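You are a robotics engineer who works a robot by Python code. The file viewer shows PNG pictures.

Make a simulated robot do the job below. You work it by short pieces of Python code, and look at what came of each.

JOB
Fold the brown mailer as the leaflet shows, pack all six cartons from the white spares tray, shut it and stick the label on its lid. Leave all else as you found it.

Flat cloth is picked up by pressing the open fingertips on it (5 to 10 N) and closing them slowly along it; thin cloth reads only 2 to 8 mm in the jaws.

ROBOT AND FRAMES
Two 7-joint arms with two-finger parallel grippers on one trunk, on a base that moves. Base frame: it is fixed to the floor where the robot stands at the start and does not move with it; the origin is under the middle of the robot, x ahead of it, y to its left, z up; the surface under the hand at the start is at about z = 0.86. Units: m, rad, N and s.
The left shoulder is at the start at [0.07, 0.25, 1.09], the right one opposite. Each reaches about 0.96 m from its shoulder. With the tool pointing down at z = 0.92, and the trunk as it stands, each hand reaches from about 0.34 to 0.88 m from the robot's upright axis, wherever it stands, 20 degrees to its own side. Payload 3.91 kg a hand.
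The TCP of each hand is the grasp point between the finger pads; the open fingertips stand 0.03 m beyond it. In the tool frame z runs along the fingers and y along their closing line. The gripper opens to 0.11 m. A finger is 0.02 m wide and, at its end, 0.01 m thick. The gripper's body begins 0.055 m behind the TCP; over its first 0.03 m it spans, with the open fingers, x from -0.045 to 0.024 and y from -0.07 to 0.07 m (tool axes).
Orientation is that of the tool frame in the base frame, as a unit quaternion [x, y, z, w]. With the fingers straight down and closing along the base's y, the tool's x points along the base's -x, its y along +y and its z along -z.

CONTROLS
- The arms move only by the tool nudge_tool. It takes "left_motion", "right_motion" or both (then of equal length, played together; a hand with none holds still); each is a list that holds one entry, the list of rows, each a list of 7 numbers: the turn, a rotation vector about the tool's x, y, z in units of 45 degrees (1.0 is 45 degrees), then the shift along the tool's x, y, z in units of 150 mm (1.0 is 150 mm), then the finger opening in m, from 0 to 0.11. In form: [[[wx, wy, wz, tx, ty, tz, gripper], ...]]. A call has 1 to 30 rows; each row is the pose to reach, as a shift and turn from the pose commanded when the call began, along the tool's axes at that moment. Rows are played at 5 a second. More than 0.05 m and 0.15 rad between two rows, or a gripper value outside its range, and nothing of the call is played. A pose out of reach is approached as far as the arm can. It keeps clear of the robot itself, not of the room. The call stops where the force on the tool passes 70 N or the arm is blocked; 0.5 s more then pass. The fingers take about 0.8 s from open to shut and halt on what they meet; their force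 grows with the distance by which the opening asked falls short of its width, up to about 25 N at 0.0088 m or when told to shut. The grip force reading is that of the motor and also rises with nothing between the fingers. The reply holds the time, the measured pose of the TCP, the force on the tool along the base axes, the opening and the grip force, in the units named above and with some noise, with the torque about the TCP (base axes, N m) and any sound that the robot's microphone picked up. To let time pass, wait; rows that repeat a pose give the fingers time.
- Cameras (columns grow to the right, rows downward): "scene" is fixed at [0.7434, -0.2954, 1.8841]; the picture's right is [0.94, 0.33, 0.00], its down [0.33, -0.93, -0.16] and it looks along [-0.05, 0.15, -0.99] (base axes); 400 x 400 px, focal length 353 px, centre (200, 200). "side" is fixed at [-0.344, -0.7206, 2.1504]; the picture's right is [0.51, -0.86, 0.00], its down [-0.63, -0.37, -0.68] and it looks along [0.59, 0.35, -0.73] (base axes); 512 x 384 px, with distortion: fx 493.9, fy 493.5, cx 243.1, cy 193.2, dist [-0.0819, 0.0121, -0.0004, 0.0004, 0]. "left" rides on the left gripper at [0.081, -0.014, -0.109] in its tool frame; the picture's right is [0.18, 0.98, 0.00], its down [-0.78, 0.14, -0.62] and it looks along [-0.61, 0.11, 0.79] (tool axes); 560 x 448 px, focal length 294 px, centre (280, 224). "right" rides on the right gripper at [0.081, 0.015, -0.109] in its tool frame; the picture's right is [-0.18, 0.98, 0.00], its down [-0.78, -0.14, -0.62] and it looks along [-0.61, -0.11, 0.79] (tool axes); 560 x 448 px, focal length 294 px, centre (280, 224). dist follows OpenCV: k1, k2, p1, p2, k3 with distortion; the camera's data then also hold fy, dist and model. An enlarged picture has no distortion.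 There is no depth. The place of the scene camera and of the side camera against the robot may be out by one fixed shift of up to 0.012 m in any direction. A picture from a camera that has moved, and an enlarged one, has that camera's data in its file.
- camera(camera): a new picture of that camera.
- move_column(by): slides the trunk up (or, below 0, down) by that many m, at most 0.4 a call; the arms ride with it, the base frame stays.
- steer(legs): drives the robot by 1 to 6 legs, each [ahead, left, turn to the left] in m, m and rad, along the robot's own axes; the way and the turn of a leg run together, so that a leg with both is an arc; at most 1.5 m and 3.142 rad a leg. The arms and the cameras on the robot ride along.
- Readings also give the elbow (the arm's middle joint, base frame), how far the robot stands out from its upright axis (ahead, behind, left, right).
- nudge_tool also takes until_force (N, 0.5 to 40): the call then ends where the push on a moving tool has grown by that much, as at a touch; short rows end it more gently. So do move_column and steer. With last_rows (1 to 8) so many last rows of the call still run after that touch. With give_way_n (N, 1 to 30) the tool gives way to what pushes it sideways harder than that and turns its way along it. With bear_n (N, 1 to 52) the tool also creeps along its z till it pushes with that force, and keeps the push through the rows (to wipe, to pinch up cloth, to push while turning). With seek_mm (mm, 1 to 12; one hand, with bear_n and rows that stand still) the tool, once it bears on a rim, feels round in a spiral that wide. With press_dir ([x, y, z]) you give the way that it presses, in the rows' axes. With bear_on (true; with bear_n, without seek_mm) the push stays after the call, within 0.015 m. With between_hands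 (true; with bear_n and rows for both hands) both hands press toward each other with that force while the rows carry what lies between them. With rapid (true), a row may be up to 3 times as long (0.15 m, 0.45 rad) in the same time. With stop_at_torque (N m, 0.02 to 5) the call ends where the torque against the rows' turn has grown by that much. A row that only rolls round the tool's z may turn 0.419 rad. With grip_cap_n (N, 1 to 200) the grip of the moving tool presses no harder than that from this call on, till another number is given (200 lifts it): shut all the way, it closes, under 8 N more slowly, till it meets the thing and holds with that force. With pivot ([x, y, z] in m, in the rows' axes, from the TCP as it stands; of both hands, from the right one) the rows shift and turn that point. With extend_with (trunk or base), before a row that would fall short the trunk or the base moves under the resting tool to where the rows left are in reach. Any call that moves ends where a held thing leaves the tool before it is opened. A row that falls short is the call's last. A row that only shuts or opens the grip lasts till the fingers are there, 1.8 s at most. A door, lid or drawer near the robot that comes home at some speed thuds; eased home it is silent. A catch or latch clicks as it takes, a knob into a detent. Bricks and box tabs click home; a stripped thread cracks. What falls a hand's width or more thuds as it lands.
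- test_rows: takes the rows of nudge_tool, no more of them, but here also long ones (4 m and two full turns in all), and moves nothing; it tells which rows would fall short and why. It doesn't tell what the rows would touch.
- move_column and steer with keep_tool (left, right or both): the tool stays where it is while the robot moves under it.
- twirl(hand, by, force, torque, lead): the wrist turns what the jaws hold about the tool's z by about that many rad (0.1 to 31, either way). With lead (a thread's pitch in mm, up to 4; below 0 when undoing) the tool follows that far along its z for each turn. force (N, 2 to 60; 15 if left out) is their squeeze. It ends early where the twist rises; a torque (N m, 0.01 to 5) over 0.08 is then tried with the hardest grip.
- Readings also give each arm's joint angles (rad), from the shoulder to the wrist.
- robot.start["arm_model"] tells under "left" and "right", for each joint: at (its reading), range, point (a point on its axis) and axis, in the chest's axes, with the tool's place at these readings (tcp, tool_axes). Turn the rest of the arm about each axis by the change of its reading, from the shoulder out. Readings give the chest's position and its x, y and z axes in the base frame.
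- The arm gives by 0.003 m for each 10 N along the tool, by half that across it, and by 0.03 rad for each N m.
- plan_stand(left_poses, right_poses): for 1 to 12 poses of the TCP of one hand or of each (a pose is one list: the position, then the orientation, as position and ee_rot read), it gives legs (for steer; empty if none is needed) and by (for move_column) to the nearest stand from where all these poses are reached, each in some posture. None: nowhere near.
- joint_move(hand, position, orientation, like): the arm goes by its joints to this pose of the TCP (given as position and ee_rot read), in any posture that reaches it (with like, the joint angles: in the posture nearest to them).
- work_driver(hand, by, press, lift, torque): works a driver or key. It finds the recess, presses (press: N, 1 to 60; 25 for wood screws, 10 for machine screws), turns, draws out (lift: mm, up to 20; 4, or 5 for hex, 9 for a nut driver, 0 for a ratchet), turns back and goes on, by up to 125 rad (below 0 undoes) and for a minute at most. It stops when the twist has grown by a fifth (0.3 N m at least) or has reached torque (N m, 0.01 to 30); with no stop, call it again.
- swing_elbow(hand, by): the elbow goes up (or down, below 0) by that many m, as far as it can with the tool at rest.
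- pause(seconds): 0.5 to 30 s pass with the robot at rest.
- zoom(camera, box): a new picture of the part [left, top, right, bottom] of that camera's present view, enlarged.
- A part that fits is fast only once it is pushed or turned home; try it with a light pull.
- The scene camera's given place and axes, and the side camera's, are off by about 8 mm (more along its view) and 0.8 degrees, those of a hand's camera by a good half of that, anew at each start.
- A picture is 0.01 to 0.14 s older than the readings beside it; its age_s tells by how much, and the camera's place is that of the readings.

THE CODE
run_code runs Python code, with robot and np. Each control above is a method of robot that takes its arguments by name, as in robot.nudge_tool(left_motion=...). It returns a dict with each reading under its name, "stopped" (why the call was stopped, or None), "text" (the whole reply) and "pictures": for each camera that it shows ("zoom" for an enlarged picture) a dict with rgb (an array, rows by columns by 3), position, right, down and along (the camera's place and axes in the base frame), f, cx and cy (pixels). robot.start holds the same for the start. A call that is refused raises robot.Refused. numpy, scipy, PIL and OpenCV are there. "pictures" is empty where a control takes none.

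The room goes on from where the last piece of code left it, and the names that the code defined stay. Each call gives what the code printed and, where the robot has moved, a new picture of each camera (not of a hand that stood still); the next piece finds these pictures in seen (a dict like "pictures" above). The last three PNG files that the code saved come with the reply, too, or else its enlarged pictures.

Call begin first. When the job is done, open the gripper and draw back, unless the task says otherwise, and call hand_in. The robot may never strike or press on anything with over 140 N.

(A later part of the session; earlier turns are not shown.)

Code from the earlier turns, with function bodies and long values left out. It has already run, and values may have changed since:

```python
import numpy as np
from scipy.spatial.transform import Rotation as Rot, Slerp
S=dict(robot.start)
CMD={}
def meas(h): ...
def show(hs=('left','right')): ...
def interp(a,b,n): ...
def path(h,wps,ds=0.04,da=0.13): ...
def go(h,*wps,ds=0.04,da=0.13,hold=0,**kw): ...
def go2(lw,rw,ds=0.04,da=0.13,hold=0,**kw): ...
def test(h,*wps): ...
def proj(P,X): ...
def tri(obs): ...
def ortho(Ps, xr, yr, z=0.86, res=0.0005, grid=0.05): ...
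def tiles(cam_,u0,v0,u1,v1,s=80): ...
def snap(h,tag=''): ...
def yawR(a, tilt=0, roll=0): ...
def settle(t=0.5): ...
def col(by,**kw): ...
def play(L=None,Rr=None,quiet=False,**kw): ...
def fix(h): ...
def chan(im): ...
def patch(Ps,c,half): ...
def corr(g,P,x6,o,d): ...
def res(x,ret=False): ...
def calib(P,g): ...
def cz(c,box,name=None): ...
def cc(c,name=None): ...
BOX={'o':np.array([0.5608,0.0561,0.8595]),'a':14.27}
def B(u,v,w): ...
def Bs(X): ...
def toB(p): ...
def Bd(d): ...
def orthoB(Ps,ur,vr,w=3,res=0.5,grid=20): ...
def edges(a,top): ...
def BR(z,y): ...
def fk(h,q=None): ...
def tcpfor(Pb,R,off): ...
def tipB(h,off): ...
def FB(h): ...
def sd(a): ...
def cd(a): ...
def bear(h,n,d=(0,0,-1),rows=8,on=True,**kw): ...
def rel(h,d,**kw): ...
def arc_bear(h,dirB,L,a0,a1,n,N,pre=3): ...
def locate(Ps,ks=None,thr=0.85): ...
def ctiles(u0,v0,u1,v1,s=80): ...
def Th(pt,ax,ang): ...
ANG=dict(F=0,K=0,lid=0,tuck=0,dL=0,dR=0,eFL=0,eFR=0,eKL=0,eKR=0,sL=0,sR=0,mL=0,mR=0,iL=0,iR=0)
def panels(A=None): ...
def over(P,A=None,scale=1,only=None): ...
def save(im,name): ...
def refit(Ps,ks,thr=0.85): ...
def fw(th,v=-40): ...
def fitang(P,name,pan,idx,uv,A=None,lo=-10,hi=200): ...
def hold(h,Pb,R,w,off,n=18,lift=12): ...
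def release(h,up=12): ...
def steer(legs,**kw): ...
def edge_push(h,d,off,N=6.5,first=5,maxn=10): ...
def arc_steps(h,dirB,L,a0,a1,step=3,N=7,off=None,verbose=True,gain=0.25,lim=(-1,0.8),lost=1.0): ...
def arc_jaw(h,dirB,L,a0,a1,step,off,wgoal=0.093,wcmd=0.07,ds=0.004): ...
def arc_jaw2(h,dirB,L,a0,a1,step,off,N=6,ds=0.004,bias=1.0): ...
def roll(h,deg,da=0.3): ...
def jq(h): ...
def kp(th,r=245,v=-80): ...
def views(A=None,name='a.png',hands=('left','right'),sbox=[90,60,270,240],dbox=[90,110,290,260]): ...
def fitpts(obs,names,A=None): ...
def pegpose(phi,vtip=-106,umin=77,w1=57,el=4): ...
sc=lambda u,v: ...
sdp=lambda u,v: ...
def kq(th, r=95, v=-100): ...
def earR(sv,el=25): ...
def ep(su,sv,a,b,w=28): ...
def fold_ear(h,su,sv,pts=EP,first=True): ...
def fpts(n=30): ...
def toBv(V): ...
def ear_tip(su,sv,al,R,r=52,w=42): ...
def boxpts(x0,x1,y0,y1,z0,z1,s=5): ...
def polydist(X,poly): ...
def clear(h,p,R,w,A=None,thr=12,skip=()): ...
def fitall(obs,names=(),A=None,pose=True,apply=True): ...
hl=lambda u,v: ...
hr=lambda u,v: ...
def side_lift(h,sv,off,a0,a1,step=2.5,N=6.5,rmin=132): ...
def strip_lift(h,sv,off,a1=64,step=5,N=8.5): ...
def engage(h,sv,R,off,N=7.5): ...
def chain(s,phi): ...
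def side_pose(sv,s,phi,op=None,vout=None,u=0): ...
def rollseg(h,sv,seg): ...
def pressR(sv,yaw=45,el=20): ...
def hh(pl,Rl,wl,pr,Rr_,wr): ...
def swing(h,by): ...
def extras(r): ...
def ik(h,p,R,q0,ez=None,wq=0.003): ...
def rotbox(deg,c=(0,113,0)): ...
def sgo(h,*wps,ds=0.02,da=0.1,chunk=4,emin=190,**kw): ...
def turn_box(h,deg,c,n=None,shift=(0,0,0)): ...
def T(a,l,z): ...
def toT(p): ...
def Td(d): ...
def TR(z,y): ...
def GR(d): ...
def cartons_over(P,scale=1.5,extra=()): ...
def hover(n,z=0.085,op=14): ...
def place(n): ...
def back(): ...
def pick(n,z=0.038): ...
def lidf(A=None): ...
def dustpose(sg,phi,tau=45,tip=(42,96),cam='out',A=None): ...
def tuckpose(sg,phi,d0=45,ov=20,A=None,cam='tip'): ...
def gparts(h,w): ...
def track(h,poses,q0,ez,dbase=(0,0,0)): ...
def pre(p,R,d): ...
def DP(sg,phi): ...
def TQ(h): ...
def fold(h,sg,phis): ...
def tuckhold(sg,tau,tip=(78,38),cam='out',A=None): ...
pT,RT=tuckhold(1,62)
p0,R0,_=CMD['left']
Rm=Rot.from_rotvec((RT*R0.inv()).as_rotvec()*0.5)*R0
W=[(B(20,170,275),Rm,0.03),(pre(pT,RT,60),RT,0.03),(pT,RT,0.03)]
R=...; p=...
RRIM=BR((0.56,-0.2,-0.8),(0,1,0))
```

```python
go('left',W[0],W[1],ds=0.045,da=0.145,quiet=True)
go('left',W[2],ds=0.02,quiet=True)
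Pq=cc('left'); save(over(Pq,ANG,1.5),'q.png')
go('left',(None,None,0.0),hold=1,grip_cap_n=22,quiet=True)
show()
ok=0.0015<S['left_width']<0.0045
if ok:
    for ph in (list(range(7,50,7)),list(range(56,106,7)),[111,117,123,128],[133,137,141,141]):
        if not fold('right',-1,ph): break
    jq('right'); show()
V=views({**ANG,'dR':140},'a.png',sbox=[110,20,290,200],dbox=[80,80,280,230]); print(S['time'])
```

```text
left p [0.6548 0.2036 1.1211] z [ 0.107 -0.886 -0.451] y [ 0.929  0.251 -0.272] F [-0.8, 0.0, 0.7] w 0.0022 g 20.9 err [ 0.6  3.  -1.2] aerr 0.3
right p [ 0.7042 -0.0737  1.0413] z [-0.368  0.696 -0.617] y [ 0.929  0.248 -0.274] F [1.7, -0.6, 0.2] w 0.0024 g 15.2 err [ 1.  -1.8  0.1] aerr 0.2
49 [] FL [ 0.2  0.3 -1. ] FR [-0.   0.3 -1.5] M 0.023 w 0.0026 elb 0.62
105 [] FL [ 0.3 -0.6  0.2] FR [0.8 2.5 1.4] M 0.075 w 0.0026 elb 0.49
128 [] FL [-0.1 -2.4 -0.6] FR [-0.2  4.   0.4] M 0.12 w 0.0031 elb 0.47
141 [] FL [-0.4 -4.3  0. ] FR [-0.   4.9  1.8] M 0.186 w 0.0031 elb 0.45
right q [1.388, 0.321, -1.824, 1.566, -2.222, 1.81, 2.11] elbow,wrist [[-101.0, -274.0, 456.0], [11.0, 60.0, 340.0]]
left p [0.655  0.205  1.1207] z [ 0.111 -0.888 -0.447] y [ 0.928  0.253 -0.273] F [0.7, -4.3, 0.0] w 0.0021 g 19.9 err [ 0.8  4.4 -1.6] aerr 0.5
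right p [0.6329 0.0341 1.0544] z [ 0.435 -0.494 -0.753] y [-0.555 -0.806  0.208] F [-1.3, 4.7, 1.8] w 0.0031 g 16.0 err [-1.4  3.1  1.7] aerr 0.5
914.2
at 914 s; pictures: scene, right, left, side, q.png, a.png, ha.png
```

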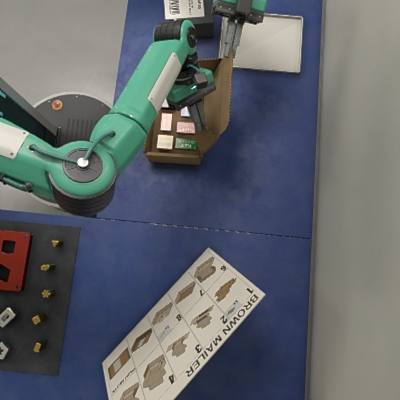

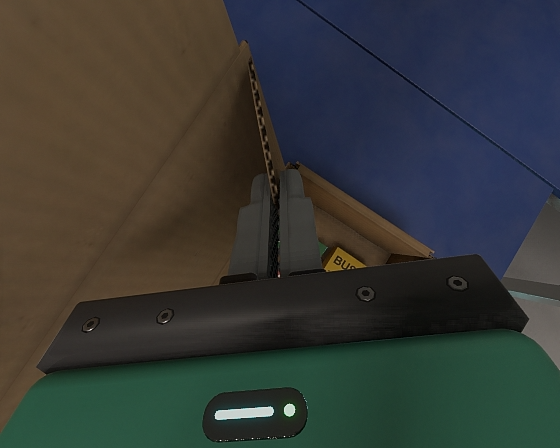

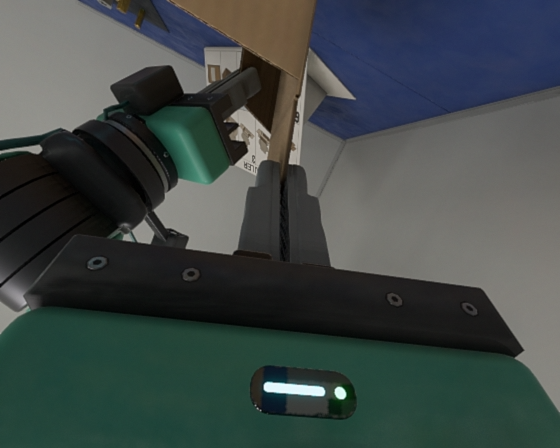

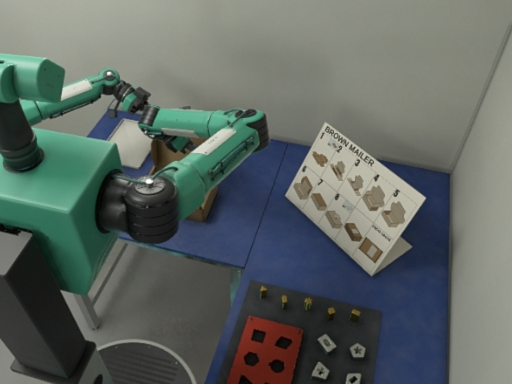

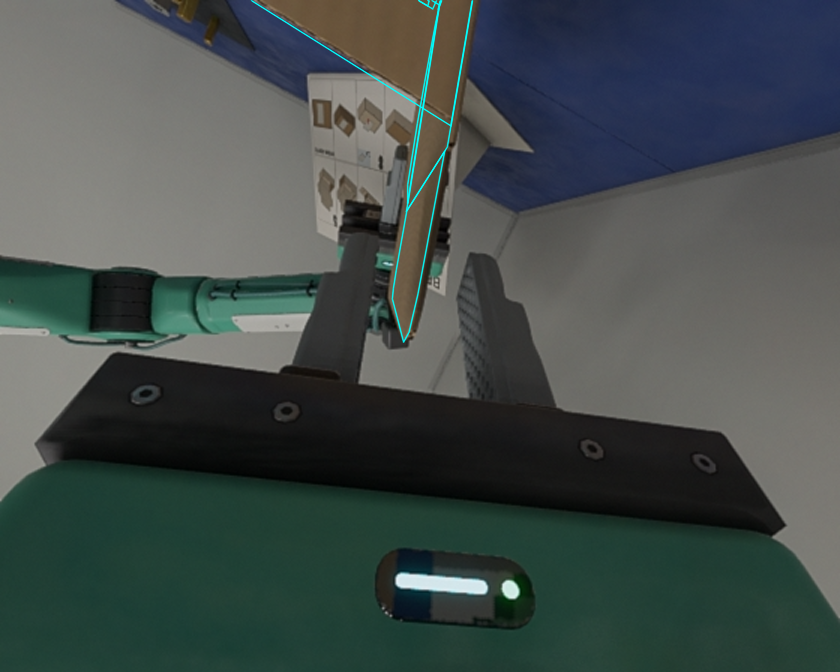

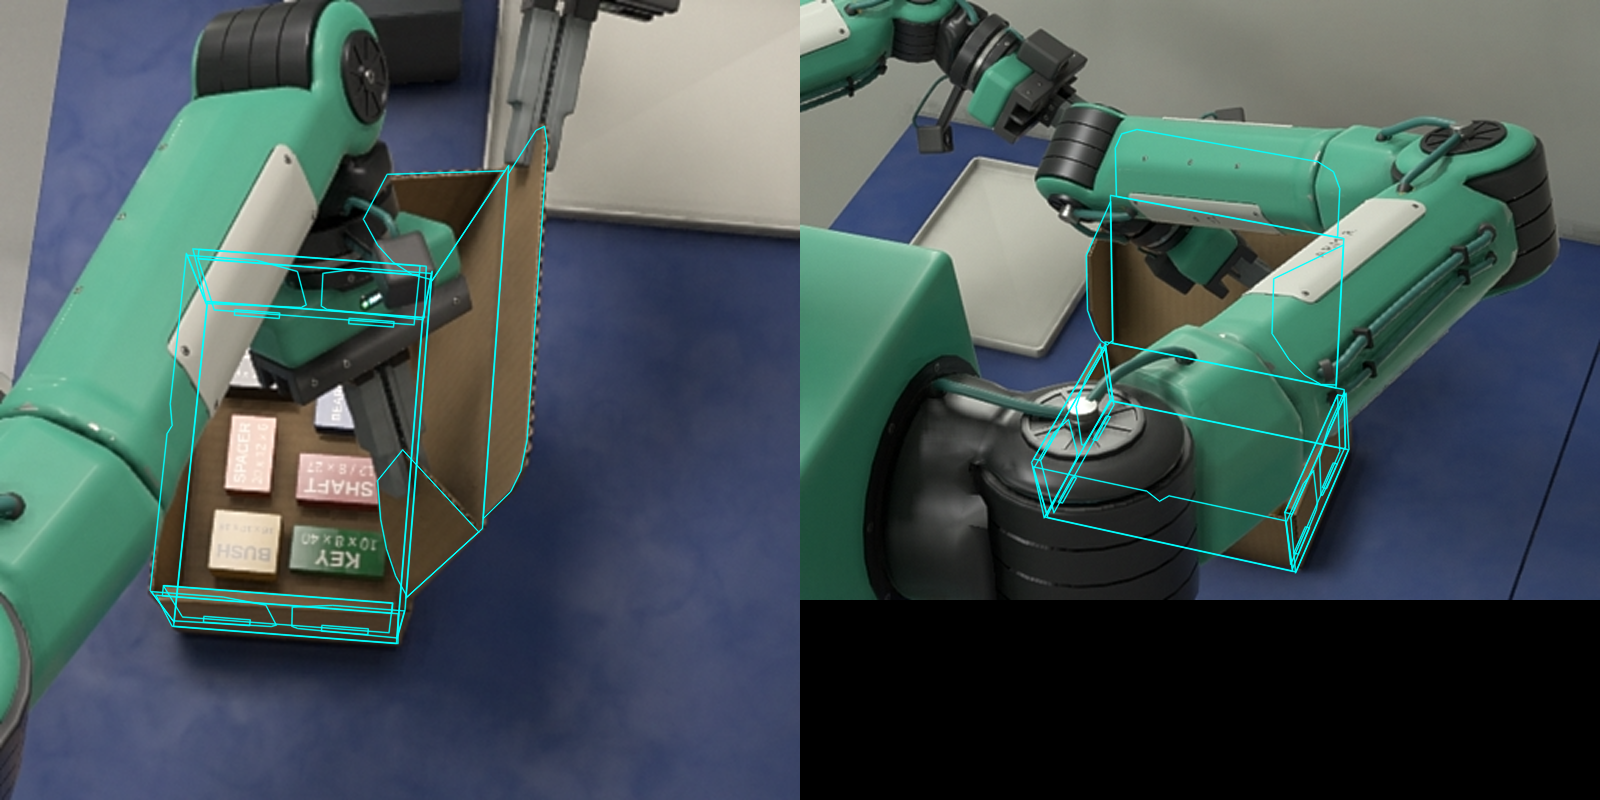

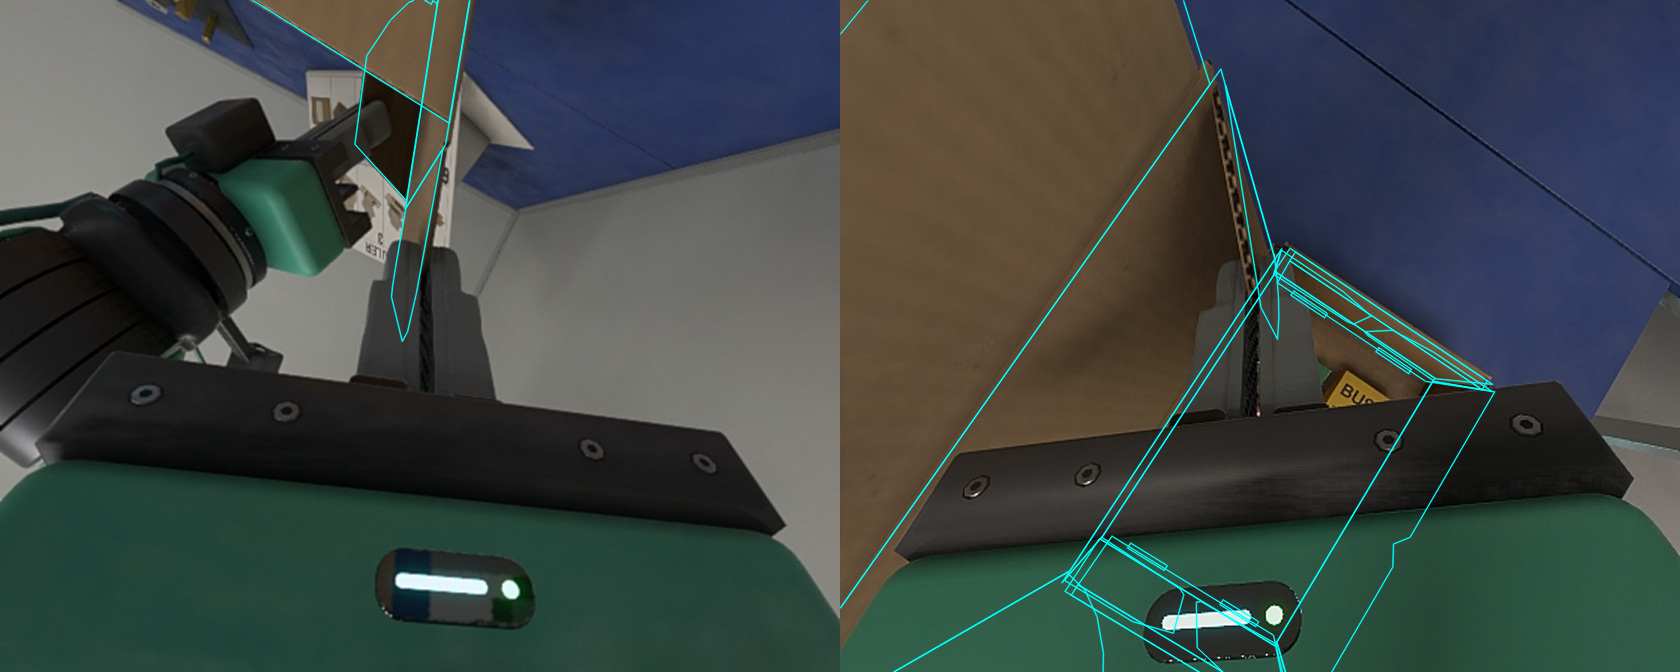

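```python
ANG['dR']=94; ANG['dL']=92
def RIM(): 
    z=np.array([0.12,-0.34,-0.93]); z/=np.linalg.norm(z); return BR(z,np.cross(z,(0,1.,0)))
OFR=(-2.5,0,30)
RRIM=RIM(); print(RRIM.as_matrix().round(2))
pRim=tcpfor((-42,117.5,75.5),RRIM,OFR)
pa,Ra=DP(-1,100); pa=pre(pa,Ra,60)
pK,RK=tuckpose(-1,0,42,19,cam='root')
Rm=Rot.from_rotvec((RK*Ra.inv()).as_rotvec()*0.5)*Ra
WR=[(pa,Ra,0.036),(B(20,-170,270),Rm,0.03),(pre(pK,RK,48),RK,0.03)]
WL=[(pre(pT,RT,55),RT,0.03),(B(30,190,230),Rot.from_rotvec((RRIM*RT.inv()).as_rotvec()*0.7)*RT,0.01),(pRim+Bd((0,6,25))/1000,RRIM,0.0)]
def chk(h,W,A=None,start=None):
    for a,b in zip(([start] if start else [])+W[:-1],W if start else W[1:]):
        for p,R,w in interp(a,b,4):
            c=clear(h,p,R,w,A,thr=18)
            cam_=toT(p+R.apply([0.09,0,-0.12]))
            print(h,toB(p).round(0),c,'cam',cam_.round(2))
chk('left',WL); chk('right',WR)
track('left',[(i,(p,R)) for i,(p,R,w) in enumerate(WL+[(pRim,RRIM,0)])],S['left_joint angles'],1.29)
test('left',*WL)
```

```text
[[-0.2   0.96  0.2 ]
 [ 0.92  0.26 -0.3 ]
 [-0.34  0.13 -0.93]]
left [113. 162. 273.] [] cam [0.66 0.23 0.27]
left [ 85. 172. 259.] [] cam [0.63 0.24 0.27]
left [ 58. 181. 244.] [] cam [0.6  0.25 0.28]
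left [ 30. 190. 230.] [] cam [0.58 0.25 0.28]
left [ 11. 177. 204.] [] cam [0.56 0.23 0.26]
left [ -8. 163. 179.] [] cam [0.54 0.22 0.25]
left [-27. 150. 153.] [] cam [0.51 0.2  0.23]
left [-46. 136. 128.] [] cam [0.49 0.18 0.21]
right [  16. -107.  254.] [] cam [ 0.6  -0.22  0.4 ]
right [  18. -128.  260.] [] cam [ 0.63 -0.27  0.38]
right [  19. -149.  265.] [] cam [ 0.64 -0.32  0.36]
right [  20. -170.  270.] [] cam [ 0.64 -0.37  0.33]
right [  48. -167.  266.] [] cam [ 0.66 -0.39  0.28]
right [  76. -164.  262.] [] cam [ 0.66 -0.39  0.24]
right [ 103. -162.  257.] [] cam [ 0.66 -0.38  0.2 ]
right [ 131. -159.  253.] [] cam [ 0.66 -0.36  0.17]
   0 [ 1.28  0.52 -1.47  1.15 -0.67  1.09  1.97] err 0.0 0.0 elbow [0.41 0.44 0.43]
   1 [ 1.23  0.74 -1.48  1.73 -1.5   1.    2.47] err 0.0 0.0 elbow [0.36 0.51 0.43]
   2 [ 1.29  0.58 -1.84  1.87 -2.    0.88  2.95] err 0.0 0.0 elbow [0.39 0.46 0.43]
   3 [ 1.3   0.54 -1.92  1.82 -2.02  0.81  2.98] err 0.0 0.0 elbow [0.4  0.44 0.43]
every row is in reach
at 914 s; pictures: scene, side
```

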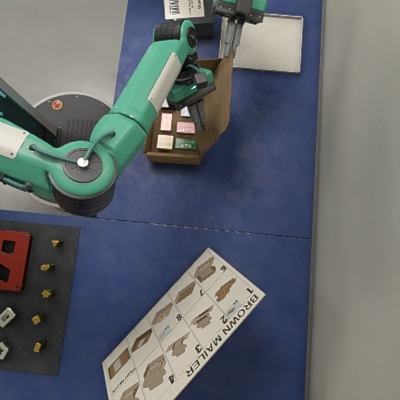

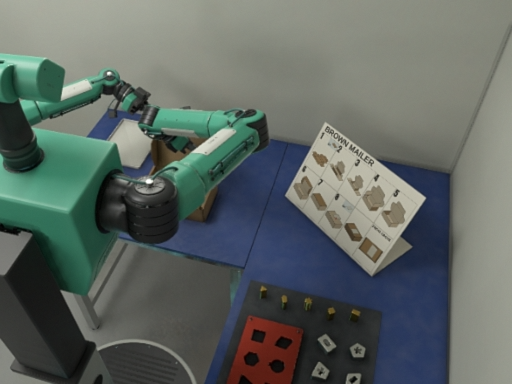

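```python
RRIM=Rot.from_euler('z',-12,degrees=True)*RIM()
RRIM=Rot.from_rotvec(np.cross(RRIM.apply([0,0,1]),RIM().apply([0,0,1])))*RRIM
OFR=(-3.5,0,30)
pRim=tcpfor((-42,117.5,75.5),RRIM,OFR)
WL=[(pre(pT,RT,55),RT,0.03),(B(30,190,230),Rot.from_rotvec((RRIM*RT.inv()).as_rotvec()*0.7)*RT,0.01),(pRim+Bd((0,4,18))/1000,RRIM,0.0)]
fold('right',-1,[134,126,118,111,104])
go2([(None,None,0.03)],[(None,None,0.036)],hold=1,quiet=True)
r=go2(WL,[(pa,Ra,0.036),WR[1],WR[2]],ds=0.045,da=0.145,hold=1)
jq('left'); jq('right'); show()
V=views(ANG,'a.png',sbox=[110,20,290,200],dbox=[80,80,280,230]); print(S['time'])
```

```text
104 [] FL [-1.1 -4.4 -0.4] FR [-0.4  2.7  4.5] M 0.086 w 0.0026 elb 0.49
  >> stops so far: 1
left q [1.107, 0.606, -1.625, 1.862, -2.075, 1.011, 2.679] elbow,wrist [[-184.0, 544.0, 378.0], [-71.0, 199.0, 300.0]]
right q [1.023, 0.749, -1.312, 1.026, -0.192, 1.306, 1.527] elbow,wrist [[-216.0, -427.0, 375.0], [126.0, -349.0, 257.0]]
left p [0.4753 0.1833 0.9797] z [ 0.21  -0.299 -0.931] y [0.978 0.083 0.193] F [1.1, -0.2, -0.6] w 0.0 g 8.9 err [ 1.5 -0.5 -0.2] aerr 0.6
right p [ 0.7196 -0.0551  1.1139] z [-0.256  0.967 -0.   ] y [-0.929 -0.246  0.276] F [0.1, 0.9, -1.2] w 0.0304 g 0.1 err [-0.1 -0.5  1.3] aerr 0.1
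923.1
at 923 s; pictures: scene, right, left, side, a.png, ha.png
```

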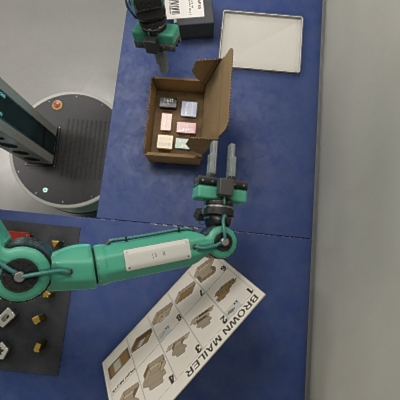

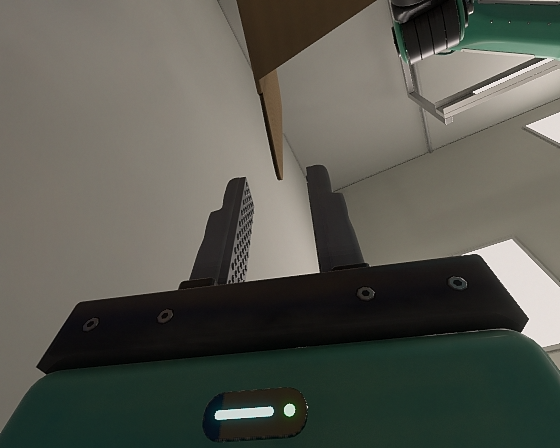

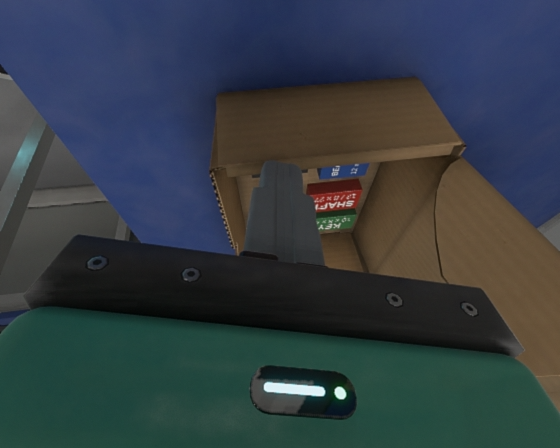

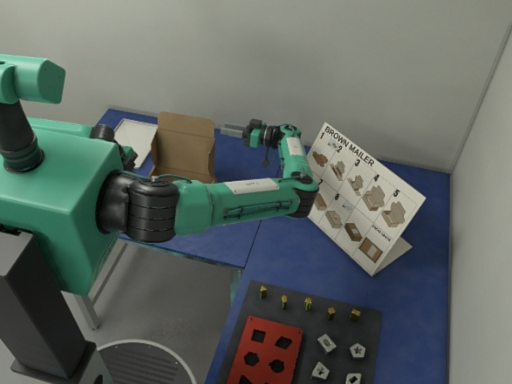

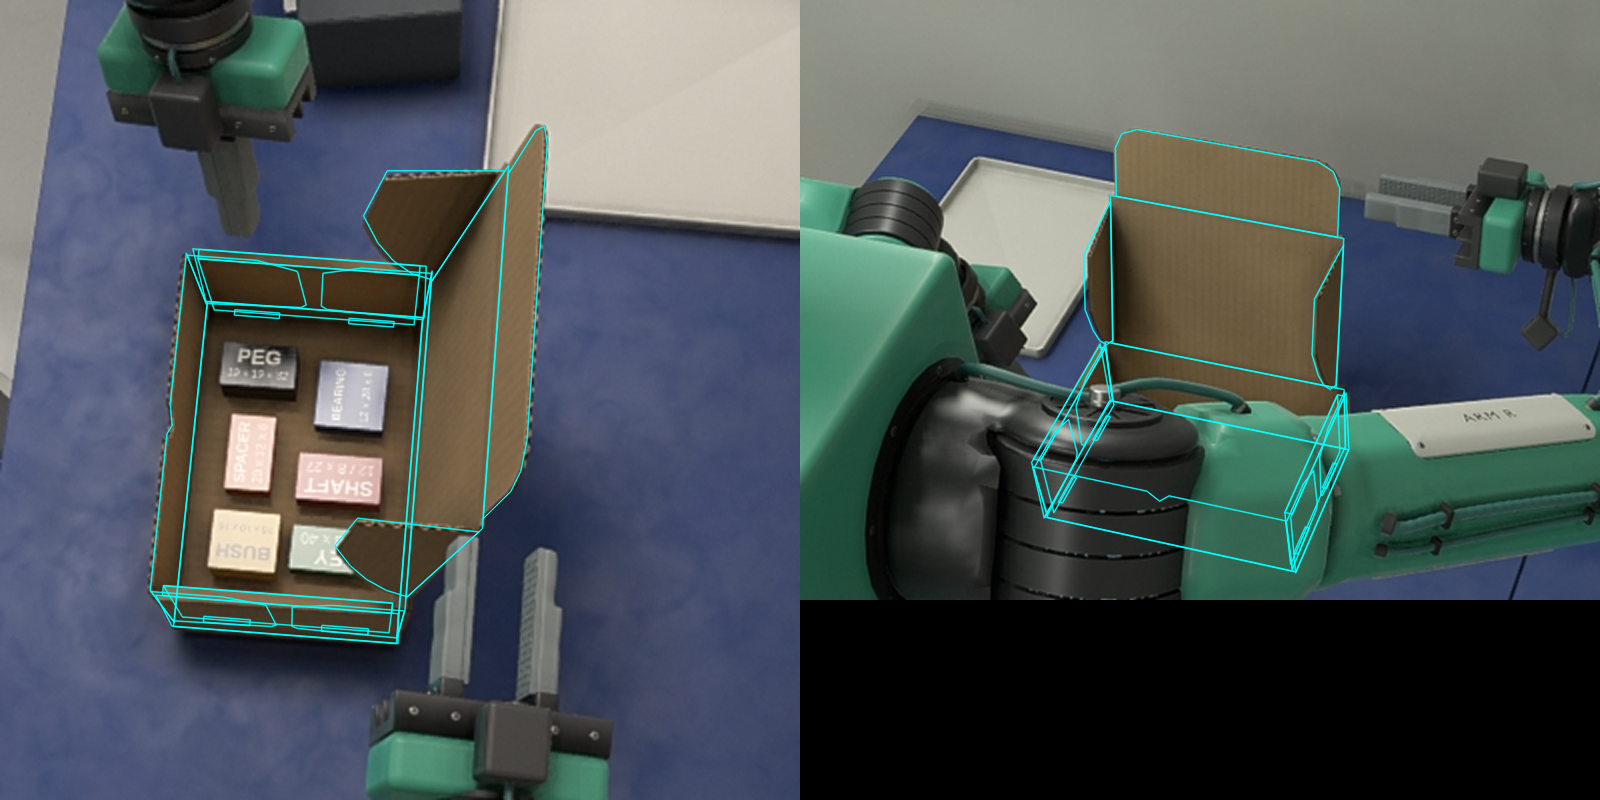

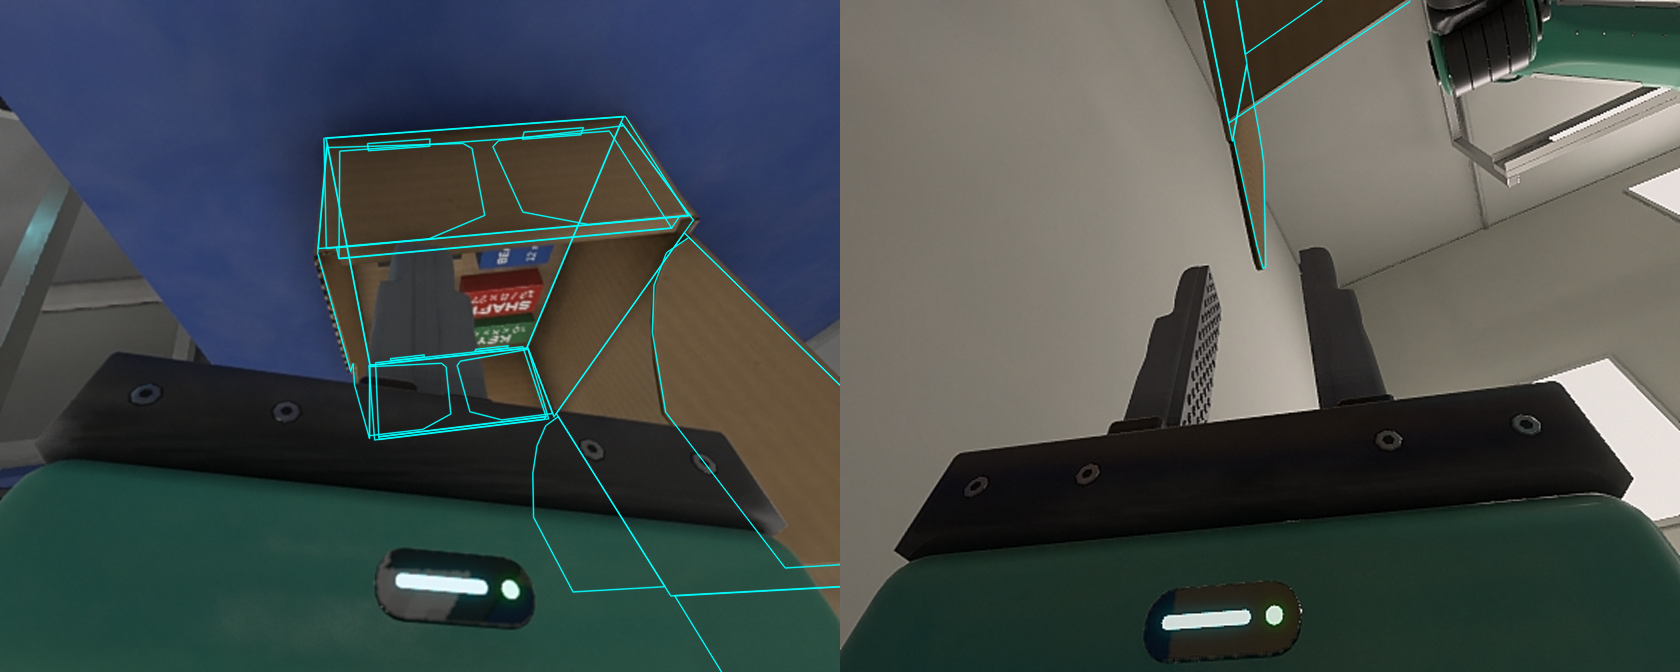

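```python
BOX['o']=B(-2,0,0); ANG.update(K=84,lid=-10,dL=95,dR=94)
go('left',(tcpfor((-40,117.5,82),RRIM,OFR),RRIM,0.0),ds=0.02,hold=1,quiet=True)
print(tipB('left',OFR).round(1))
r=rel('left',(0,0,-11),ds=0.003,until_force=3,quiet=True)
print(bool(r['stopped']),tipB('left',OFR).round(1),FB('left').round(1))
bear('left',13,rows=6,quiet=True); print(tipB('left',OFR).round(1),FB('left').round(1))
pK,RK=tuckpose(-1,0,42,19,cam='root')
go('right',(pK,RK,0.03),ds=0.02,hold=1,quiet=True)
Pq=cc('right'); save(over(Pq,ANG,1.5),'q.png')
go('right',(None,None,0.0),hold=1,grip_cap_n=200,quiet=True)
show()
V=views(ANG,'a.png',sbox=[110,20,290,200],dbox=[80,80,280,230]); print(S['time'])
```

```text
[-38.4 114.8  81.6]
True [-39.7 116.   76.3] [0.3 0.3 1. ]
[-37.1 114.7  72.7] [-0.9  0.5 12.5]
left p [0.4781 0.1781 0.959 ] z [ 0.212 -0.302 -0.93 ] y [0.977 0.081 0.196] F [-0.2, 0.6, 13.1] w 0.0 g 9.6 err [0. 0. 0.] aerr 0.0
right p [ 0.7065 -0.0083  1.1125] z [-0.256  0.967 -0.   ] y [-0.929 -0.246  0.276] F [0.0, 0.0, -0.5] w 0.002 g 24.4 err [-1.2 -0.2  0.1] aerr 0.1
929.1
at 929 s; pictures: scene, right, left, side, q.png, a.png, ha.png
```

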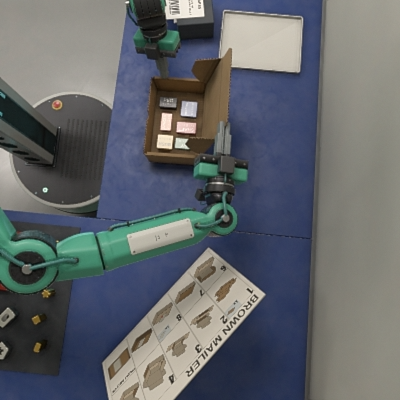

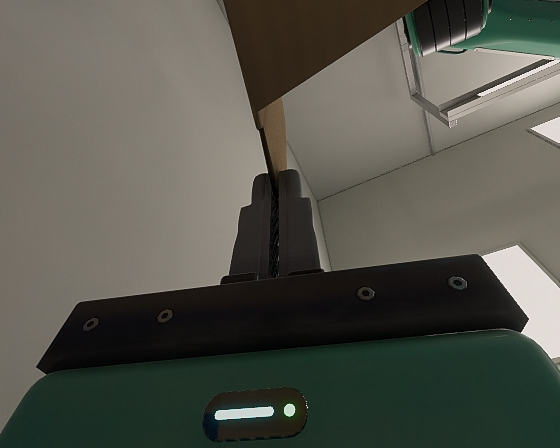

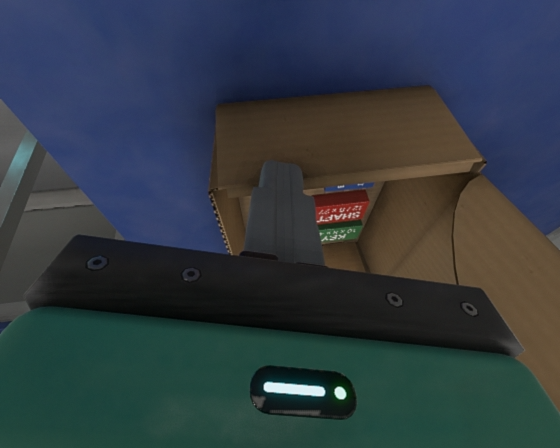

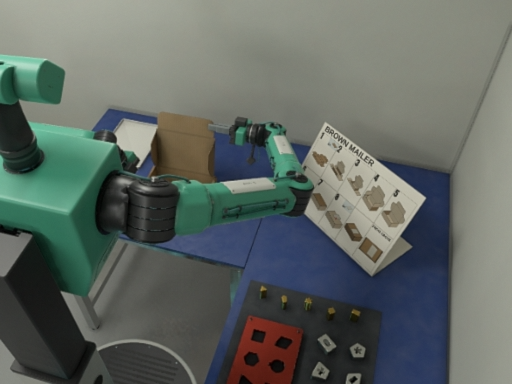

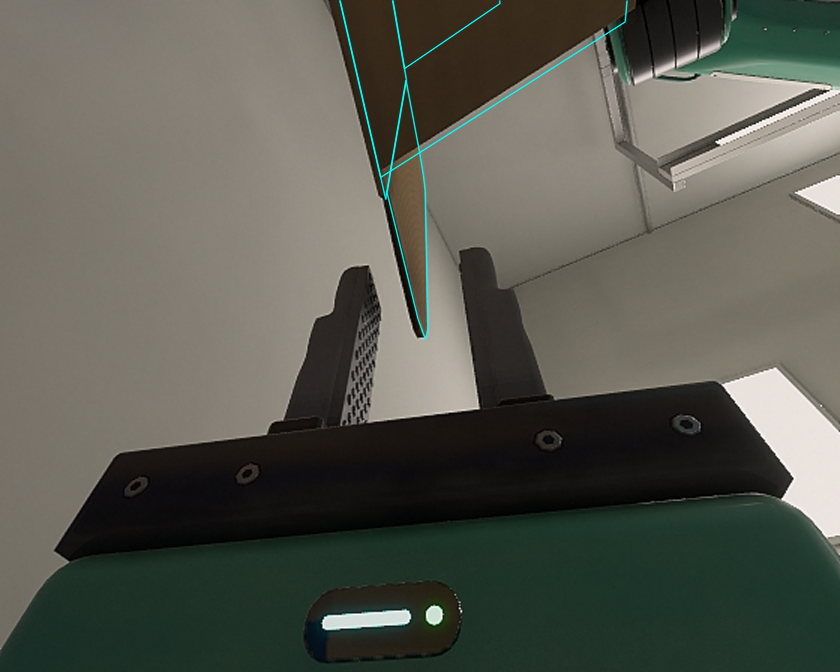

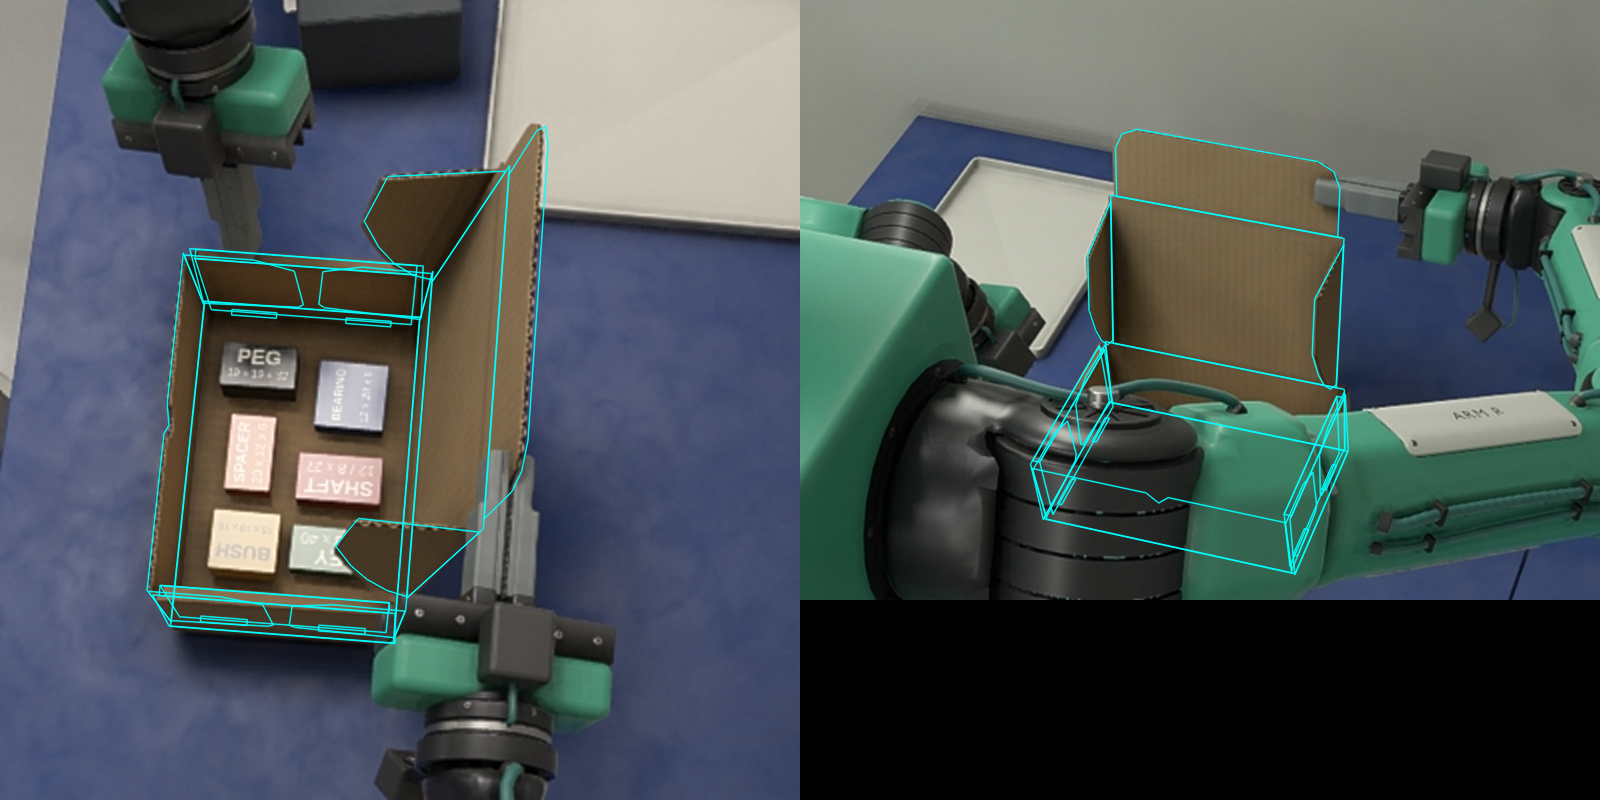

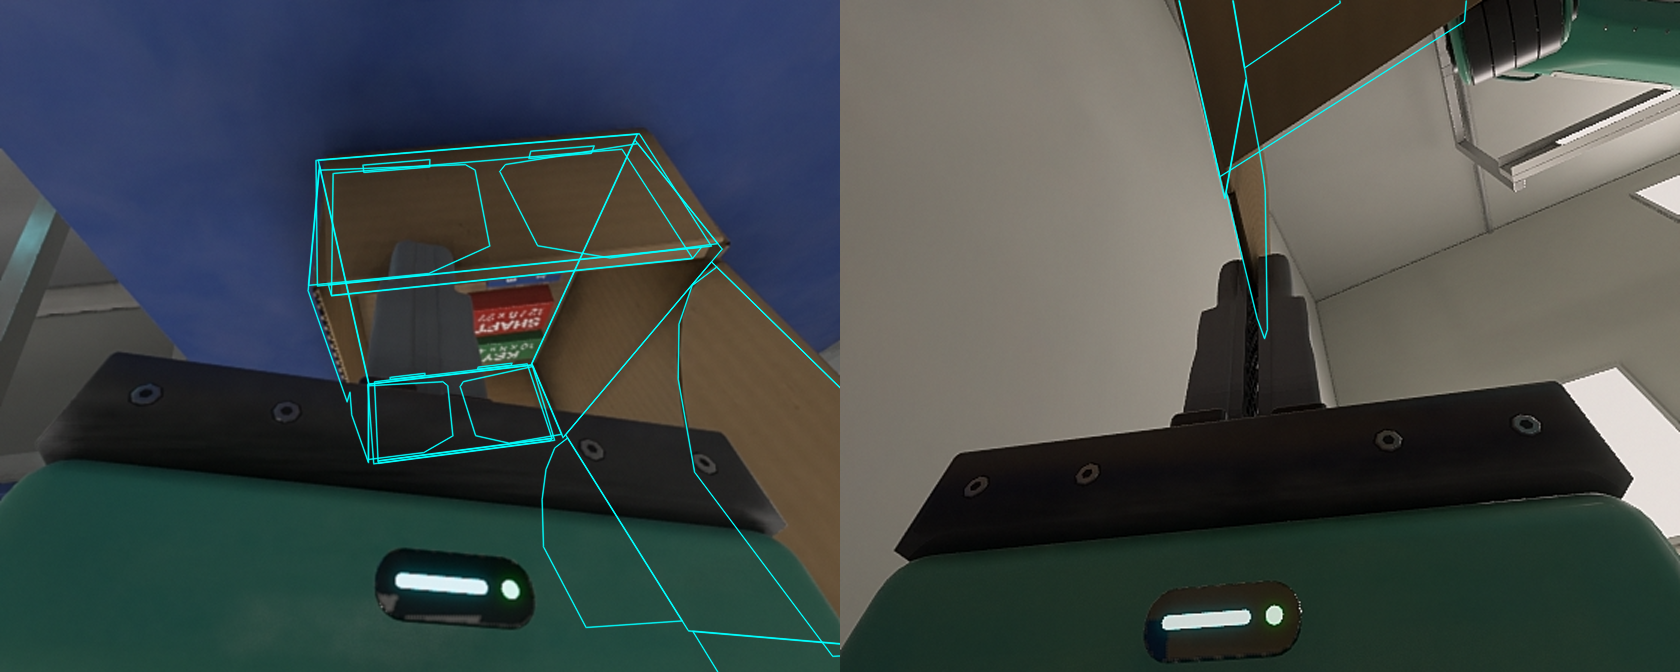

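```python
def TK(lid,ph,K=None): return tuckpose(-1,ph,42,19,{'lid':lid,**({'K':K} if K else {})},'root')
def tfold(seq,hold=0):
    P=[(*TK(*x),0.0) for x in seq]; P+=[P[-1]]*hold
    r=play(Rr=P,quiet=True); ex=[l for l in extras(r) if not l.startswith('stops so far')]
    x=seq[-1]; A={'lid':x[0],**({'K':x[2]} if len(x)>2 else {})}
    p,R=meas('right'); o,s,v,n=lidf(A); C=B(*(o+145*s)); M=TQ('right')+np.cross(p-C,S['right_wrist_force'])
    print(x,ex,'FL',FB('left').round(1),'FR',FB('right').round(1),'Mv',round(M@Bd(v),3),'w',S['right_width'],'elb',round(S['right_elbow'][2]-0.86,2),'err',(toB(p)-toB(CMD['right'][0])).round(1))
    return not ex and np.linalg.norm(FB('right'))<15
ok=tfold([(-10,f) for f in range(7,50,7)]) and tfold([(-10+0.3*(f-49),f) for f in (56,63,70,77,84,90,95)])
ANG.update(lid=3.8,tuck=95)
V=views(ANG,'a.png',sbox=[110,20,290,200],dbox=[80,80,280,230]); print(S['time'])
```

```text
(-10, 49) [] FL [ 0.   0.4 13.5] FR [-2.4 -0.7  0.5] Mv 0.229 w 0.0023 elb 0.34 err [-0.4  0.2  1.8]
Traceback (most recent call last):
  File "code133", line 9, in <module>
    ok=tfold([(-10,f) for f in range(7,50,7)]) and tfold([(-10+0.3*(f-49),f) for f in (56,63,70,77,84,90,95)])
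                                                   ~~~~~^^^^^^^^^^^^^^^^^^^^^^^^^^^^^^^^^^^^^^^^^^^^^^^^^^^^^^
  File "code133", line 4, in tfold
    r=play(Rr=P,quiet=True); ex=[l for l in extras(r) if not l.startswith('stops so far')]
  File "code7", line 14, in play
    r=robot.nudge_tool(**a,**kw); upd(r); LAST['r']=r
Refused: row 1 steps farther than a row can; nothing moved
at 931 s; pictures: scene, right, side
```

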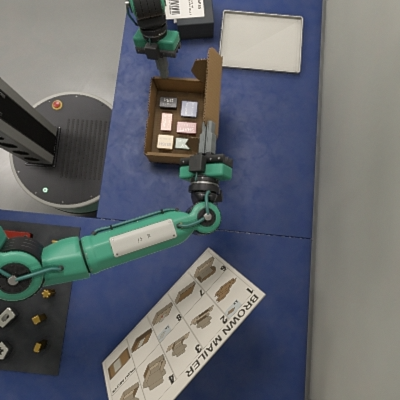

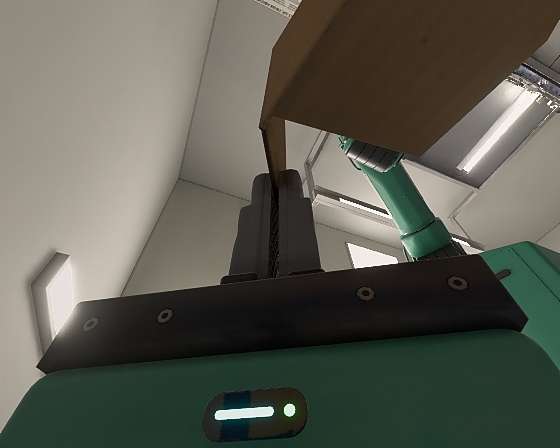

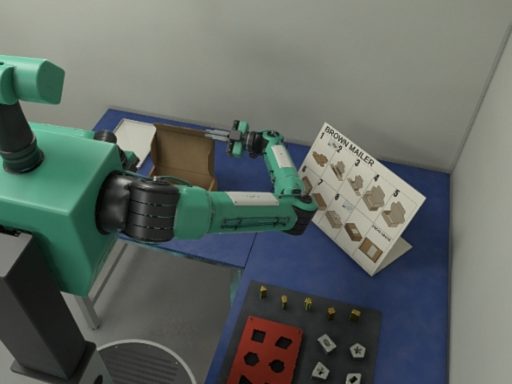

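```python
seq=[(-10+16*t,49+46*t) for t in np.arange(1,9)/8]
ok=tfold(seq)
ANG.update(lid=6,tuck=95)
V=views(ANG,'a.png',sbox=[110,20,290,200],dbox=[80,80,280,230]); print(S['time'])
```

```text
(np.float64(6.0), np.float64(95.0)) [] FL [-0.4  0.6 12.5] FR [-1.8 -0.  -2.2] Mv 0.185 w 0.0023 elb 0.3 err [-2.2  0.1  2.9]
932.8
at 933 s; pictures: scene, right, side, a.png, ha.png
```

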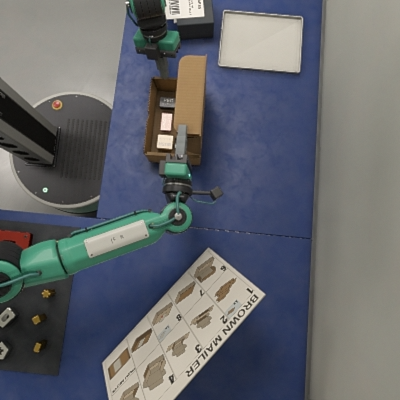

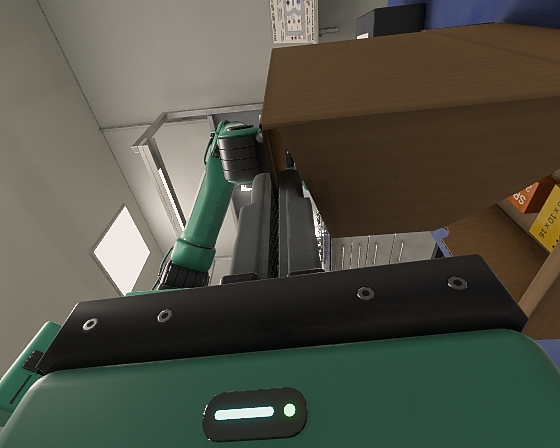

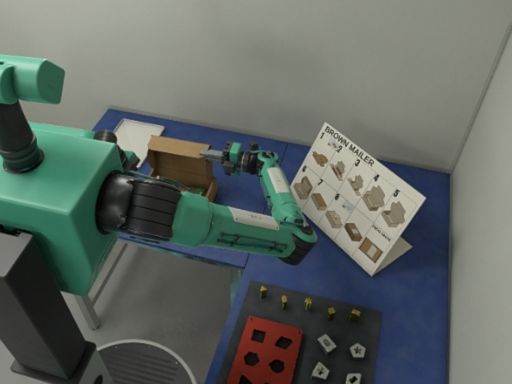

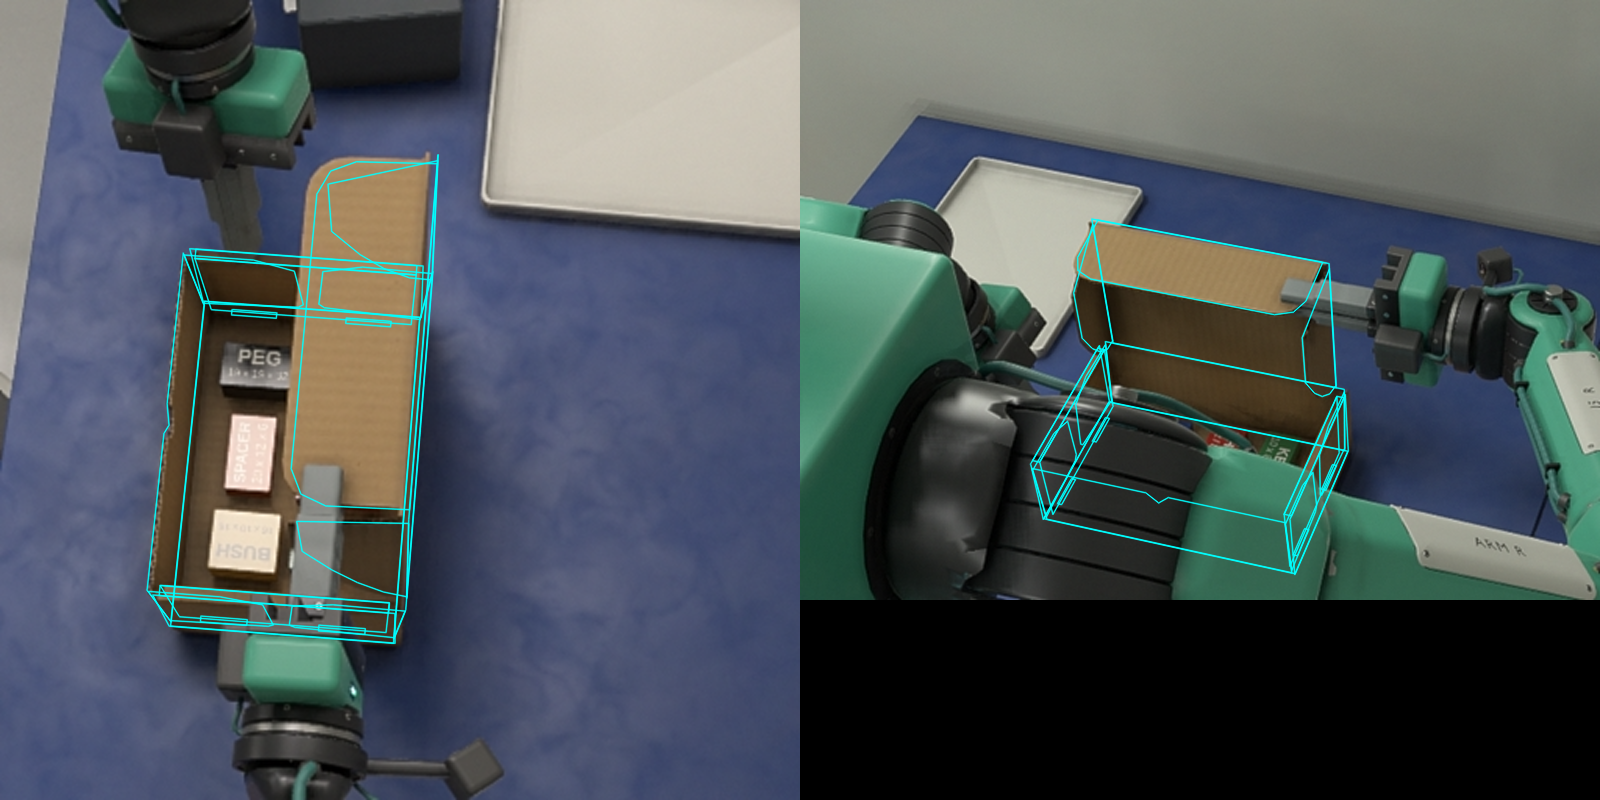

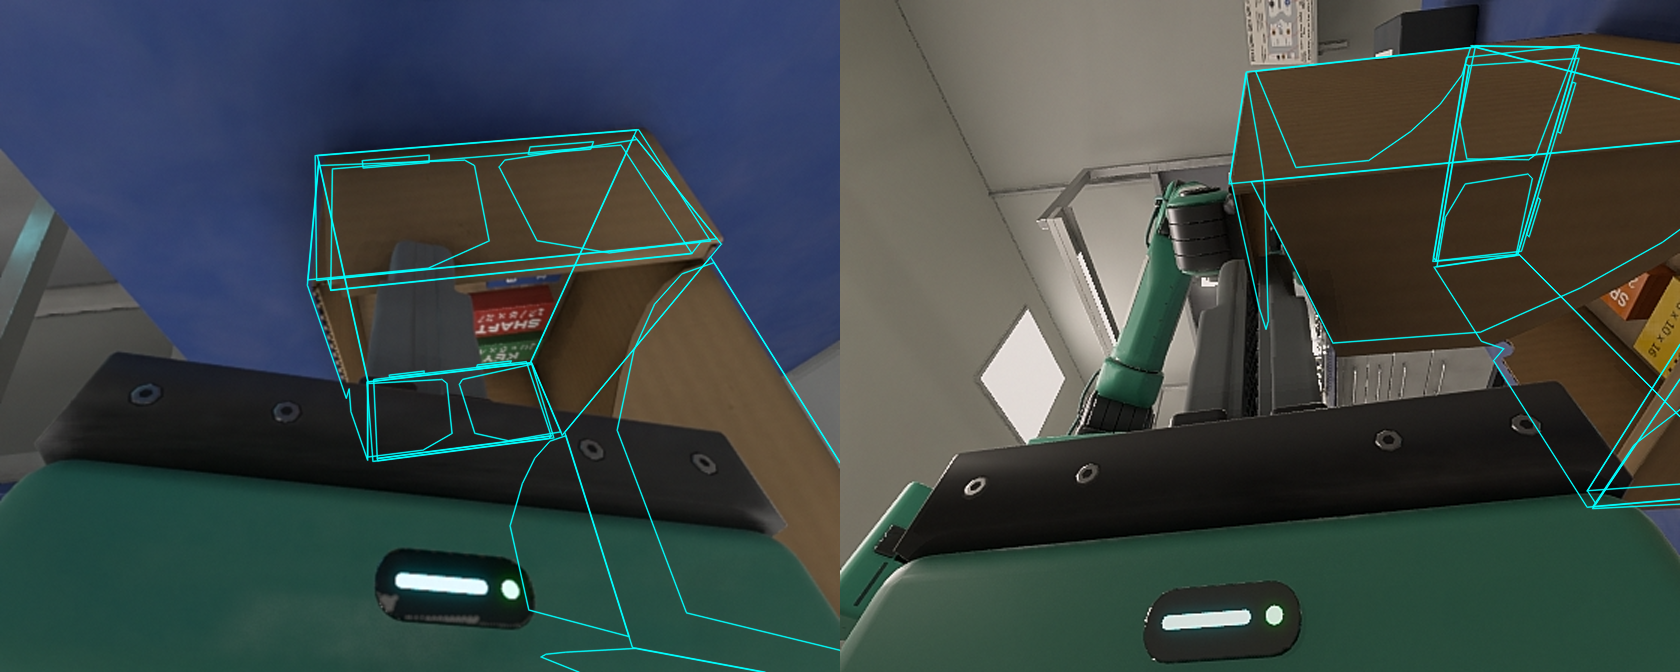

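```python
jq('right')
ok=tfold([(l,95) for l in (11,16,21,26)]) and tfold([(l,95) for l in (30,34,38,42)])
jq('right')
ANG.update(lid=42,tuck=95)
V=views(ANG,'a.png',sbox=[110,20,290,200],dbox=[80,80,280,230]); print(S['time'])
```

```text
right q [0.614, 0.787, -0.89, 1.393, -0.511, 1.134, -0.29] elbow,wrist [[-300.0, -442.0, 299.0], [34.0, -302.0, 219.0]]
(26, 95) [] FL [-0.8  0.2 12.7] FR [-0.2  2.8 -0.6] Mv 0.206 w 0.0018 elb 0.28 err [-0.5 -1.2  1.6]
(42, 95) [] FL [ 0.7  1.9 12.1] FR [-0.2 -1.7  1.7] Mv 0.11 w 0.0019 elb 0.26 err [-0.5 -2.8  3.1]
right q [0.347, 0.796, -0.726, 1.511, -0.606, 1.124, -0.979] elbow,wrist [[-367.0, -447.0, 265.0], [-39.0, -304.0, 167.0]]
935.2
at 935 s; pictures: scene, right, side, a.png, ha.png
```

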